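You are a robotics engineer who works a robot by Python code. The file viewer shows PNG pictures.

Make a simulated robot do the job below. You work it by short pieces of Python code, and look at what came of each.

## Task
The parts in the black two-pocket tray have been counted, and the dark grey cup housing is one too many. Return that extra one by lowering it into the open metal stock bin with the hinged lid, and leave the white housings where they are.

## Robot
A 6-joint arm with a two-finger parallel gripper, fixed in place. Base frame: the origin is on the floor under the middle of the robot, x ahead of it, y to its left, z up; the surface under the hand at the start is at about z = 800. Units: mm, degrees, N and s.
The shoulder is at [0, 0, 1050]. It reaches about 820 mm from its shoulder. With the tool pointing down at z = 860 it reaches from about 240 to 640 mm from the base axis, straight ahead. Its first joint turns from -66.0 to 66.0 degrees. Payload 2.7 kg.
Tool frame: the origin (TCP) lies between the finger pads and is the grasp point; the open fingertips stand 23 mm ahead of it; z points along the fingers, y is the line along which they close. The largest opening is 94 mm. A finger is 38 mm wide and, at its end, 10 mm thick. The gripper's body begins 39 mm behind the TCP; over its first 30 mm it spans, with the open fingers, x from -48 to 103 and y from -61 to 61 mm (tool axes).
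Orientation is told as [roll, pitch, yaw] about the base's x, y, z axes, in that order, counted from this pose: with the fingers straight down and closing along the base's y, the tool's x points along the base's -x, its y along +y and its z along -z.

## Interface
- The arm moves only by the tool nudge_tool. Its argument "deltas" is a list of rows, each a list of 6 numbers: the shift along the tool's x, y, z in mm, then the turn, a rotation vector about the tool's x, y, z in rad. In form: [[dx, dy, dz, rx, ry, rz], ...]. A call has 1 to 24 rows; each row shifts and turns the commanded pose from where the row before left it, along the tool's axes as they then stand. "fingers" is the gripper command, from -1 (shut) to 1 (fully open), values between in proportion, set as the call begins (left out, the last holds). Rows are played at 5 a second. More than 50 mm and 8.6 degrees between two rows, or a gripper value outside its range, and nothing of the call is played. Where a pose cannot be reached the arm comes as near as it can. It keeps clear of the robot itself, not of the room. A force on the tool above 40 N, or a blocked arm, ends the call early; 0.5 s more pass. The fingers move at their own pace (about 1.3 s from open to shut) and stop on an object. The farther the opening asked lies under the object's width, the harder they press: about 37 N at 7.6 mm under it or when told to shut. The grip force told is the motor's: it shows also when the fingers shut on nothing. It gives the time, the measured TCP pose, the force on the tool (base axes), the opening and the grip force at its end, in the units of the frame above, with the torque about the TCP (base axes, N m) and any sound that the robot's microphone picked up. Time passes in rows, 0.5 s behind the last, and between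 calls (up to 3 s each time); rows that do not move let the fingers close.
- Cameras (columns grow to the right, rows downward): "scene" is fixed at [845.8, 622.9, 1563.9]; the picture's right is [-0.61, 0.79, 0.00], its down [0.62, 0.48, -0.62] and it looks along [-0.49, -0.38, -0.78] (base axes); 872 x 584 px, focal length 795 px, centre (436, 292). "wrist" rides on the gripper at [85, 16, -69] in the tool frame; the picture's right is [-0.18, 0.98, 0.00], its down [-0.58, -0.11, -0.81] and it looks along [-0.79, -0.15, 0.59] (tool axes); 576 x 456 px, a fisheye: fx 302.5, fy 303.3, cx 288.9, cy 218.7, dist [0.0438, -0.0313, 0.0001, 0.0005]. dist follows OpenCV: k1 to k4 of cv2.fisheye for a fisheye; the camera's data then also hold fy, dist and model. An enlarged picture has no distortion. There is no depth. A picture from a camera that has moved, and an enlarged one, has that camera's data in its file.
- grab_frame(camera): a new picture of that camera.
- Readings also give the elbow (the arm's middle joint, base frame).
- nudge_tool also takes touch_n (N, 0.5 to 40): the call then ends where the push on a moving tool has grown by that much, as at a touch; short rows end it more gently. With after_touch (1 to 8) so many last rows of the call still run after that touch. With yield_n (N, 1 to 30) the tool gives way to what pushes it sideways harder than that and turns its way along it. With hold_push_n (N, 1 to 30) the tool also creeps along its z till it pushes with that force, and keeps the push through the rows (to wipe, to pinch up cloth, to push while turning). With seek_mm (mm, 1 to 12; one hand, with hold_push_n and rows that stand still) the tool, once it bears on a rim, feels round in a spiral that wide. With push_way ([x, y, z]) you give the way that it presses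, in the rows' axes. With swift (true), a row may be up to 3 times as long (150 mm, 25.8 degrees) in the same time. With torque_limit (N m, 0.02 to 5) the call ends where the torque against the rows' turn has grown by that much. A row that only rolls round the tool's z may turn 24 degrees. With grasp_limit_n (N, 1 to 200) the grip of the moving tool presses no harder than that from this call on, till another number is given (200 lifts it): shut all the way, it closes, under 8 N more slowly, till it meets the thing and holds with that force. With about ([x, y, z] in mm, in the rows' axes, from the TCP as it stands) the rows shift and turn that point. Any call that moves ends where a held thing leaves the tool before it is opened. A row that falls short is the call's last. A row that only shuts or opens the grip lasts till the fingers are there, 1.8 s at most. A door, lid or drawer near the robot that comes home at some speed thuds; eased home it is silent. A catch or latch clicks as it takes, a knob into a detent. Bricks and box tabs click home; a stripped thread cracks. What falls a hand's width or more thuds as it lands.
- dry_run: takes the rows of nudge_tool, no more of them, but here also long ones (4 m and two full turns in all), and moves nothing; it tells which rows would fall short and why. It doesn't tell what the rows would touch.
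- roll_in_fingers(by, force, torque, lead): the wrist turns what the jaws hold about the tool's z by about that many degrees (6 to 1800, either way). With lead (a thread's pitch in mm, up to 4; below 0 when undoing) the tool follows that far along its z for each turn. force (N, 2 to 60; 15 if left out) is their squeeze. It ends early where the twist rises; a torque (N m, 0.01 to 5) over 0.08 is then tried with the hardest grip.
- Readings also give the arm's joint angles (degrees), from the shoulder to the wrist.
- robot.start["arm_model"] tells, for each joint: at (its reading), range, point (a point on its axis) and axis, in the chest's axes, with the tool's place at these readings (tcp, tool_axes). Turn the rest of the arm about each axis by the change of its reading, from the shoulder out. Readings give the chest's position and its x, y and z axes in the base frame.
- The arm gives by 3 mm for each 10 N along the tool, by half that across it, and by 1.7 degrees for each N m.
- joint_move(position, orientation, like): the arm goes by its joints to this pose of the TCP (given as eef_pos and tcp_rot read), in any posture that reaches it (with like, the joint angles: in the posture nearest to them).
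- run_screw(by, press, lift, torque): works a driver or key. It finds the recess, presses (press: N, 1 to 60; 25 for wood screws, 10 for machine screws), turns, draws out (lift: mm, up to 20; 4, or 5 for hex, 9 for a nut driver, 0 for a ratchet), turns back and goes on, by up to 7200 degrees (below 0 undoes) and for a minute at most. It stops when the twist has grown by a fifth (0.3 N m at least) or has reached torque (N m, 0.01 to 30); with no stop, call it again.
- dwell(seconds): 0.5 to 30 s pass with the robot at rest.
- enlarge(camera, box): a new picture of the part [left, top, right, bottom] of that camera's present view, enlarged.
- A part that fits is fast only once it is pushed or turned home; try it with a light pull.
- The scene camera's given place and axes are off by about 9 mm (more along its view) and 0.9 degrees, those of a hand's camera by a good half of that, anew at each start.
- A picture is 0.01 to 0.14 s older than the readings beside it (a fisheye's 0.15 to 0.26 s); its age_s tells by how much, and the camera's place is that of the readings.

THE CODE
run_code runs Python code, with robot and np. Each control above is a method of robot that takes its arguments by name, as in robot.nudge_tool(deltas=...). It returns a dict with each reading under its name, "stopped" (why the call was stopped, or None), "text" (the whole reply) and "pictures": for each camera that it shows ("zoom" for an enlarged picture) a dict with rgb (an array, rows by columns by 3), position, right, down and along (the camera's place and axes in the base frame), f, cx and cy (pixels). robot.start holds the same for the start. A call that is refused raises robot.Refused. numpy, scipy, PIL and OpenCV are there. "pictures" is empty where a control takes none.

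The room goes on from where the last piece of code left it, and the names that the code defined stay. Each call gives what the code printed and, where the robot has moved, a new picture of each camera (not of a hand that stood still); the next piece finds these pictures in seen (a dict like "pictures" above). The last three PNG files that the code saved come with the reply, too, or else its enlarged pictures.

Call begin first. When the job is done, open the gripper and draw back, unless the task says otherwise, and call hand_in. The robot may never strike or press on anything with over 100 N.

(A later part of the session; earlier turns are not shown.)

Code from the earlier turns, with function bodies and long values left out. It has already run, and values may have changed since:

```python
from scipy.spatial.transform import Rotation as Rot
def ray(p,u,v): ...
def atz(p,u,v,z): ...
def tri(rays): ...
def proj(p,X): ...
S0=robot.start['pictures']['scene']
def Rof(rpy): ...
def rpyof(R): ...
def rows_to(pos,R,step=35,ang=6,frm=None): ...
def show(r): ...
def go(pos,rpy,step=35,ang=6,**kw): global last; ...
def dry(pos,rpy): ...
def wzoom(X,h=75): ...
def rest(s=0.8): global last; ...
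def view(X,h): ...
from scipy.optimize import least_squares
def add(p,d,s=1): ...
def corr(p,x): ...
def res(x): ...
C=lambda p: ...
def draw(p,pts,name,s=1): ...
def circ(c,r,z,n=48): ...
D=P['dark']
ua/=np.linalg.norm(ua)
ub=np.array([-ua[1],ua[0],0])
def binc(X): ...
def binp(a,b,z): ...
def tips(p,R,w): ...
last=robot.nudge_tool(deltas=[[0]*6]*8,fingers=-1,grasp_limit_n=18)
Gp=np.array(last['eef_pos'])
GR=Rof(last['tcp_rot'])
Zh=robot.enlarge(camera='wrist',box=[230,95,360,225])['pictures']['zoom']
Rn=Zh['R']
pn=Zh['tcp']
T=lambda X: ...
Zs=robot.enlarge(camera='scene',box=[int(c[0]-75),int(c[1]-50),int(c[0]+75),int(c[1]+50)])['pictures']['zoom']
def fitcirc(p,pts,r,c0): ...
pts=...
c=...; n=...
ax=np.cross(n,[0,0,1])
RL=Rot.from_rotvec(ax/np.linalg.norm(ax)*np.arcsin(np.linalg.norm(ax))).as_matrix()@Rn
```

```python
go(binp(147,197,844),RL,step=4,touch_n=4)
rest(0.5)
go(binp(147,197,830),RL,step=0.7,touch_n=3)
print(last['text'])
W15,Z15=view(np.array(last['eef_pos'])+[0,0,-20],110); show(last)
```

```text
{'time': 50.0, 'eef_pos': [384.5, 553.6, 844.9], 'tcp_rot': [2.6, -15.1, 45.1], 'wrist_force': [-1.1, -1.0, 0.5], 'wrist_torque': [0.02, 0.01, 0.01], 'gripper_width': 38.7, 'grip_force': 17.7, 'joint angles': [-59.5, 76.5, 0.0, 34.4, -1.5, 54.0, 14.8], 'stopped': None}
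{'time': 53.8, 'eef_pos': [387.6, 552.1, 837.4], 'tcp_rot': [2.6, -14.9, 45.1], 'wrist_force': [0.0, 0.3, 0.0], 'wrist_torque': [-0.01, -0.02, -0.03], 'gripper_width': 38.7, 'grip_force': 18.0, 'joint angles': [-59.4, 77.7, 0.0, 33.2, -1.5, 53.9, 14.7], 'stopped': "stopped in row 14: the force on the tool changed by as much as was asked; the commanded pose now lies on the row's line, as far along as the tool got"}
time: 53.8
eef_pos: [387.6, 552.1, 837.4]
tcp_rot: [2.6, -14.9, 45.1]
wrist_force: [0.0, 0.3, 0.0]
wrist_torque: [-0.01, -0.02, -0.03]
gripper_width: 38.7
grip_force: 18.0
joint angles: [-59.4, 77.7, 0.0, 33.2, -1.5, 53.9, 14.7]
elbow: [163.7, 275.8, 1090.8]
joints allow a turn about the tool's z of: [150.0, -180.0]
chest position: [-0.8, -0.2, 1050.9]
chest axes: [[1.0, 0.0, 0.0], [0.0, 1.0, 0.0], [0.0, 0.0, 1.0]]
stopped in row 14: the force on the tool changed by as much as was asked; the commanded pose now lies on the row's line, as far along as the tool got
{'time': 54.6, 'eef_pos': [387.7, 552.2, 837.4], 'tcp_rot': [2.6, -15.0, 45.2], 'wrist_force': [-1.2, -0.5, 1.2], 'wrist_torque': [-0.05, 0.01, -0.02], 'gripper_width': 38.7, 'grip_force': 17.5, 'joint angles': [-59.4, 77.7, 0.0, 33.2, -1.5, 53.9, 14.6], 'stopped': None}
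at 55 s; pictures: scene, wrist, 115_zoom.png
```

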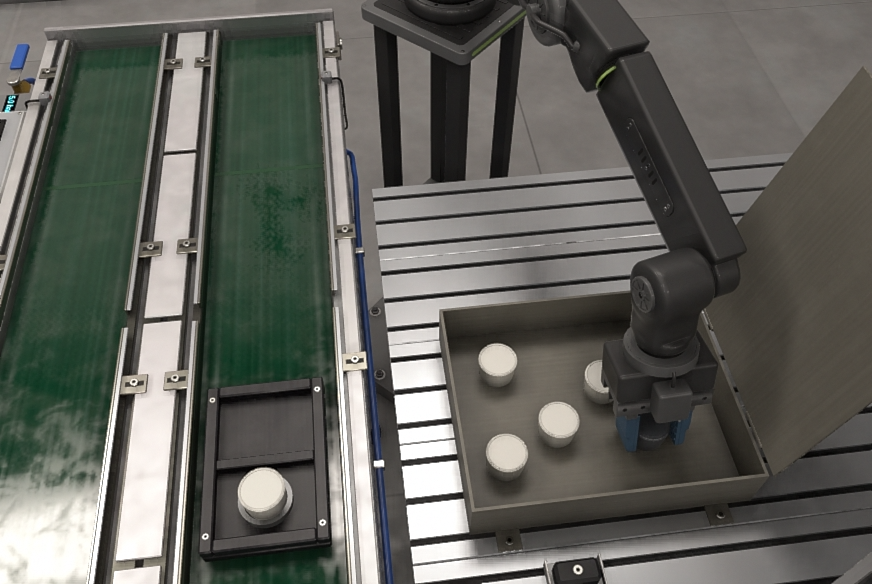

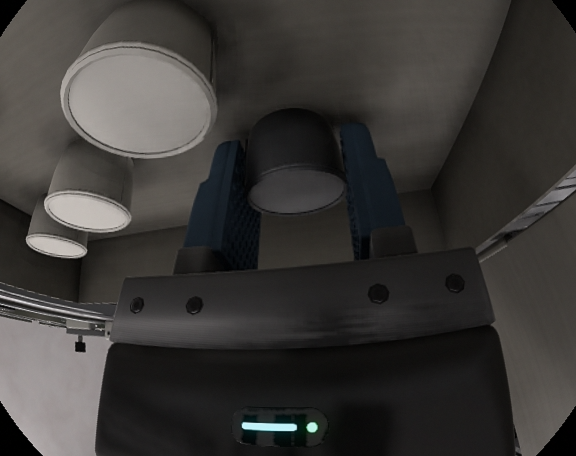

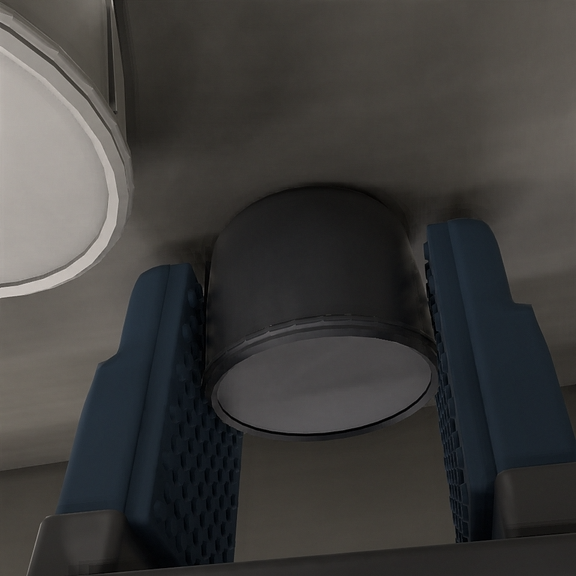

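```python
Rn=Rof(last['tcp_rot']);d=Rn.T@np.array([0,0,-0.3])
last=robot.nudge_tool(deltas=[[float(x) for x in d]+[0,0,0]]*4+[[0]*6]*3,touch_n=5);show(last)
rest(1.0);show(last)
```

```text
{'time': 56.1, 'eef_pos': [387.2, 551.7, 837.4], 'tcp_rot': [2.5, -14.9, 45.1], 'wrist_force': [0.3, -1.4, 2.0], 'wrist_torque': [-0.04, 0.01, -0.02], 'gripper_width': 38.7, 'grip_force': 17.2, 'joint angles': [-59.4, 77.4, 0.0, 33.8, -1.5, 53.7, 14.7], 'stopped': None}
{'time': 57.1, 'eef_pos': [387.2, 551.7, 837.4], 'tcp_rot': [2.5, -14.9, 45.1], 'wrist_force': [-0.6, 0.2, 2.3], 'wrist_torque': [-0.03, -0.01, 0.01], 'gripper_width': 38.7, 'grip_force': 17.9, 'joint angles': [-59.4, 77.4, 0.0, 33.8, -1.5, 53.7, 14.7], 'stopped': None}
at 57 s; pictures: scene, wrist
```

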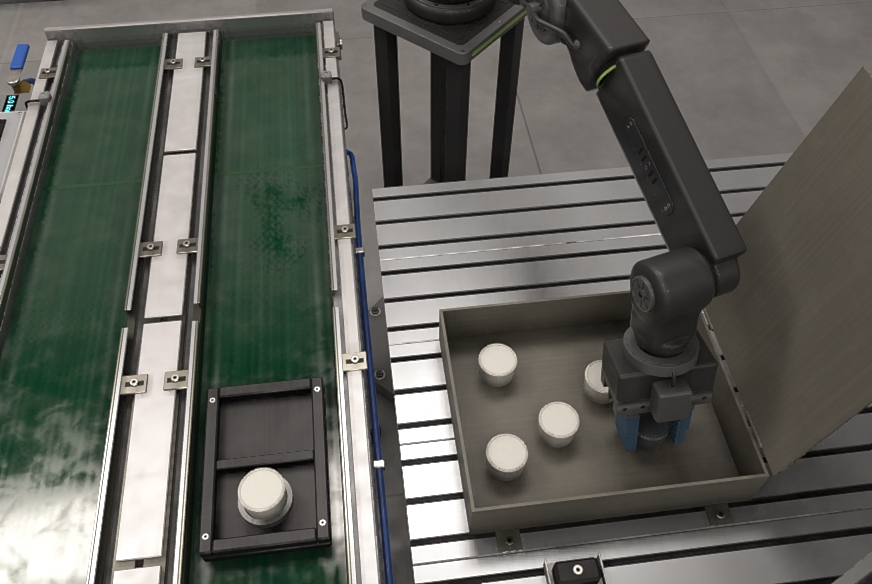

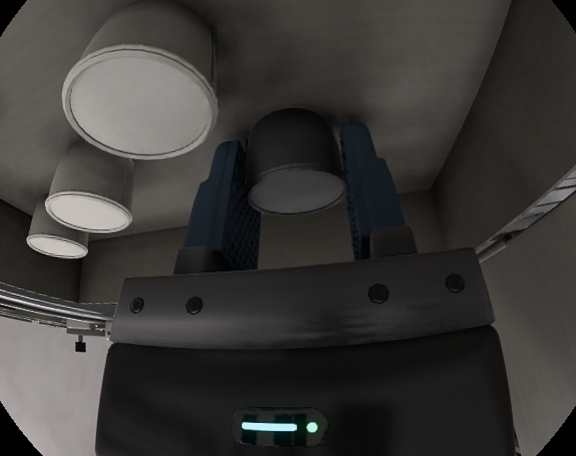

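```python
last=robot.nudge_tool(deltas=[[0]*6]*6,fingers=0.28);show(last)
rest(0.5)
p=np.array(last['eef_pos'])
if last['gripper_width']>55:
    go(p+[0,0,40],RL,step=5,touch_n=6)
    if not last['stopped']: go(p+[0,0,115]-10*ua-10*ub,RL,step=15)
rest();show(last)
```

```text
{'time': 59.1, 'eef_pos': [386.7, 553.8, 837.2], 'tcp_rot': [2.9, -15.3, 45.1], 'wrist_force': [-0.1, 0.2, -0.1], 'wrist_torque': [0.0, -0.01, 0.01], 'gripper_width': 60.0, 'grip_force': 0.1, 'joint angles': [-59.4, 77.0, 0.0, 34.8, -1.3, 52.7, 14.6], 'stopped': None}
{'time': 61.6, 'eef_pos': [385.8, 553.1, 877.0], 'tcp_rot': [2.9, -15.3, 45.1], 'wrist_force': [-0.6, -0.3, 0.2], 'wrist_torque': [0.0, 0.03, 0.01], 'gripper_width': 60.0, 'grip_force': 0.1, 'joint angles': [-59.4, 72.7, 0.0, 36.1, -1.3, 55.6, 14.5], 'stopped': None}
{'time': 63.3, 'eef_pos': [387.8, 540.3, 950.8], 'tcp_rot': [2.3, -15.2, 45.2], 'wrist_force': [0.4, 0.0, -0.5], 'wrist_torque': [0.0, 0.02, 0.02], 'gripper_width': 60.0, 'grip_force': 0.0, 'joint angles': [-58.8, 63.7, 0.0, 40.3, -1.5, 60.6, 13.8], 'stopped': None}
{'time': 64.1, 'eef_pos': [387.6, 540.1, 951.0], 'tcp_rot': [2.3, -15.2, 45.2], 'wrist_force': [0.3, -0.3, -0.2], 'wrist_torque': [0.01, 0.03, 0.01], 'gripper_width': 60.0, 'grip_force': 0.0, 'joint angles': [-58.8, 63.7, 0.0, 40.4, -1.5, 60.6, 13.9], 'stopped': None}
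at 64 s; pictures: scene, wrist
```

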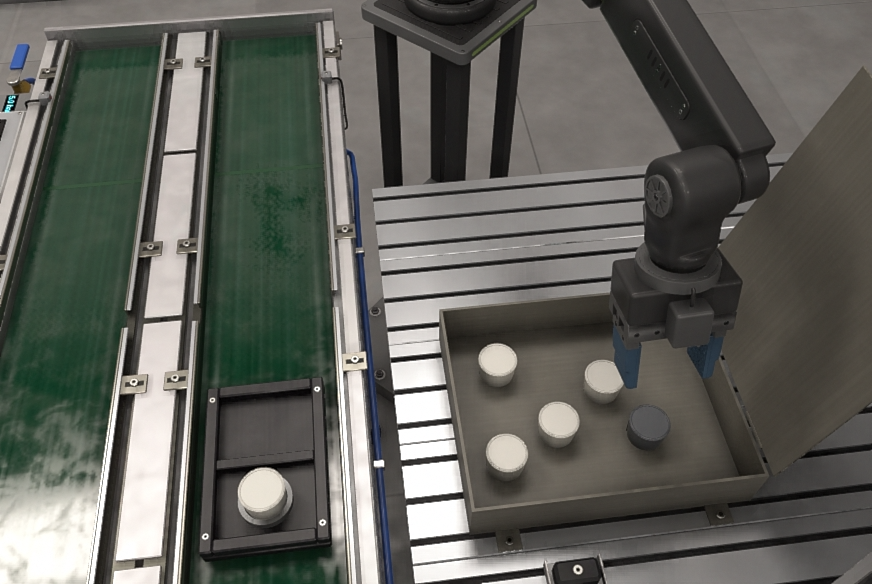

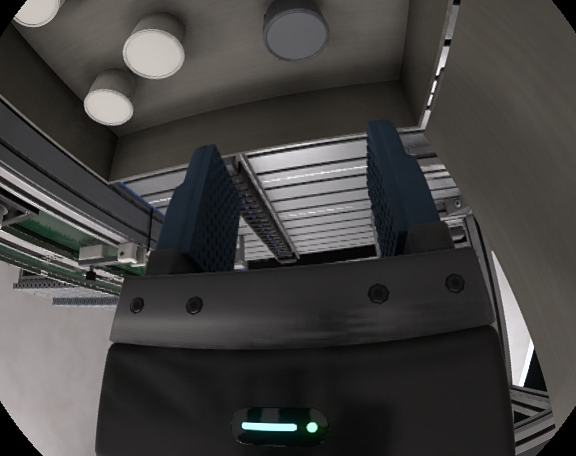

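```python
go([370,440,1030],[0,-5,44],step=25)
go([300,290,1090],[0,0,30],step=30,fingers=1)
rest(1.5);show(last)
ZE=robot.enlarge(camera='scene',box=[420,260,800,560])['pictures']['zoom']
ZT=robot.enlarge(camera='scene',box=[180,360,360,570])['pictures']['zoom']
```

```text
{'time': 65.6, 'eef_pos': [369.4, 438.9, 1032.8], 'tcp_rot': [0.1, -4.8, 44.2], 'wrist_force': [-0.8, 0.8, -0.2], 'wrist_torque': [0.01, 0.01, 0.0], 'gripper_width': 60.0, 'grip_force': 0.1, 'joint angles': [-55.0, 43.7, 0.0, 62.0, -0.8, 69.5, 10.9], 'stopped': None}
{'time': 67.3, 'eef_pos': [300.2, 290.4, 1089.6], 'tcp_rot': [-0.1, -0.1, 30.0], 'wrist_force': [-0.9, -0.7, 0.0], 'wrist_torque': [0.01, -0.01, -0.01], 'gripper_width': 93.8, 'grip_force': 0.0, 'joint angles': [-50.7, 14.4, 0.0, 97.2, -0.1, 68.3, 20.8], 'stopped': None}
{'time': 68.8, 'eef_pos': [300.4, 290.7, 1089.5], 'tcp_rot': [-0.1, 0.0, 30.0], 'wrist_force': [-0.7, 0.1, 0.5], 'wrist_torque': [0.02, 0.03, -0.01], 'gripper_width': 93.8, 'grip_force': 0.1, 'joint angles': [-50.8, 14.5, 0.0, 97.1, -0.1, 68.4, 20.8], 'stopped': None}
at 69 s; pictures: scene, wrist, 129_zoom.png, 130_zoom.png
```

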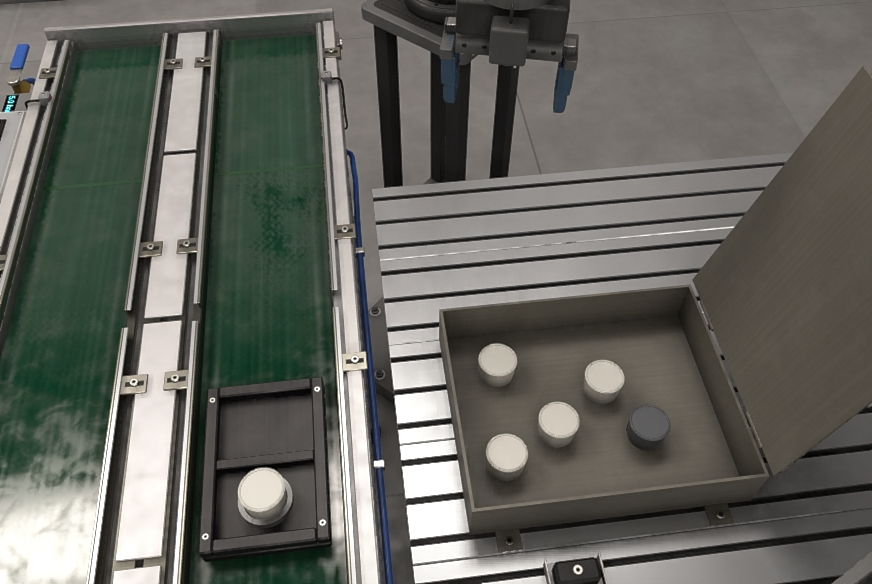

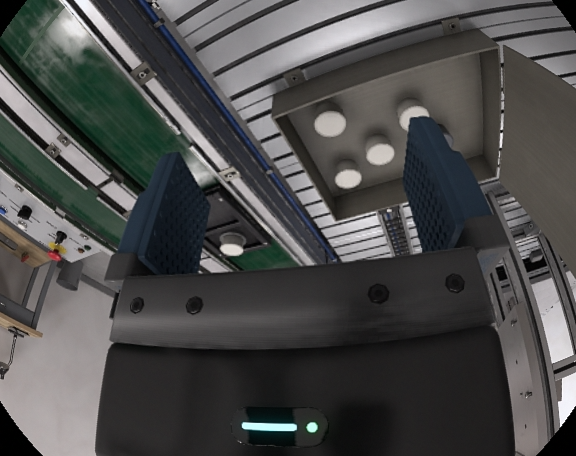

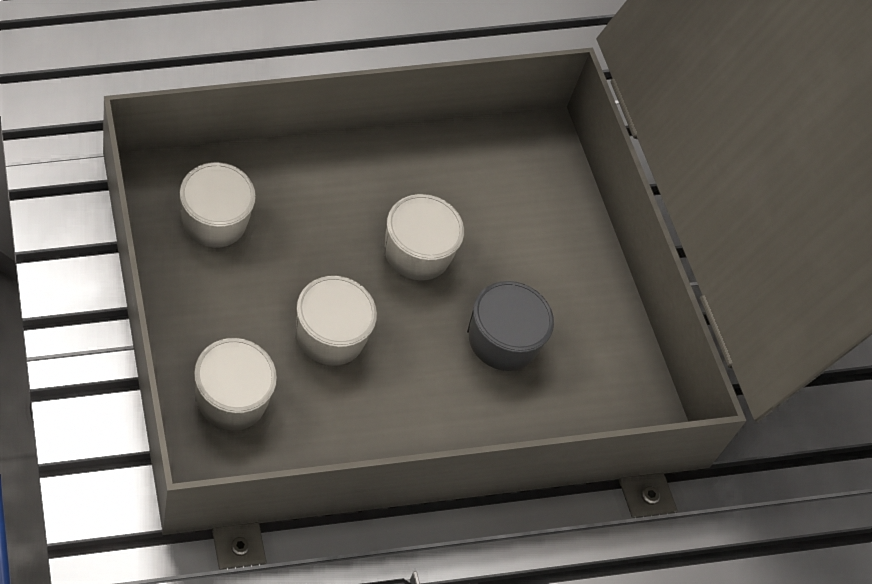

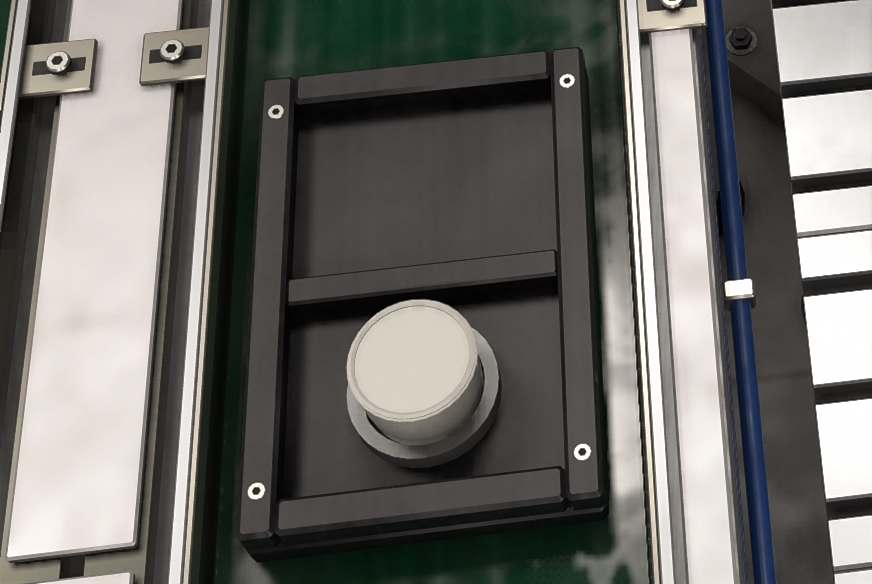

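Request:
hand_in()

```text
Handed in.
```

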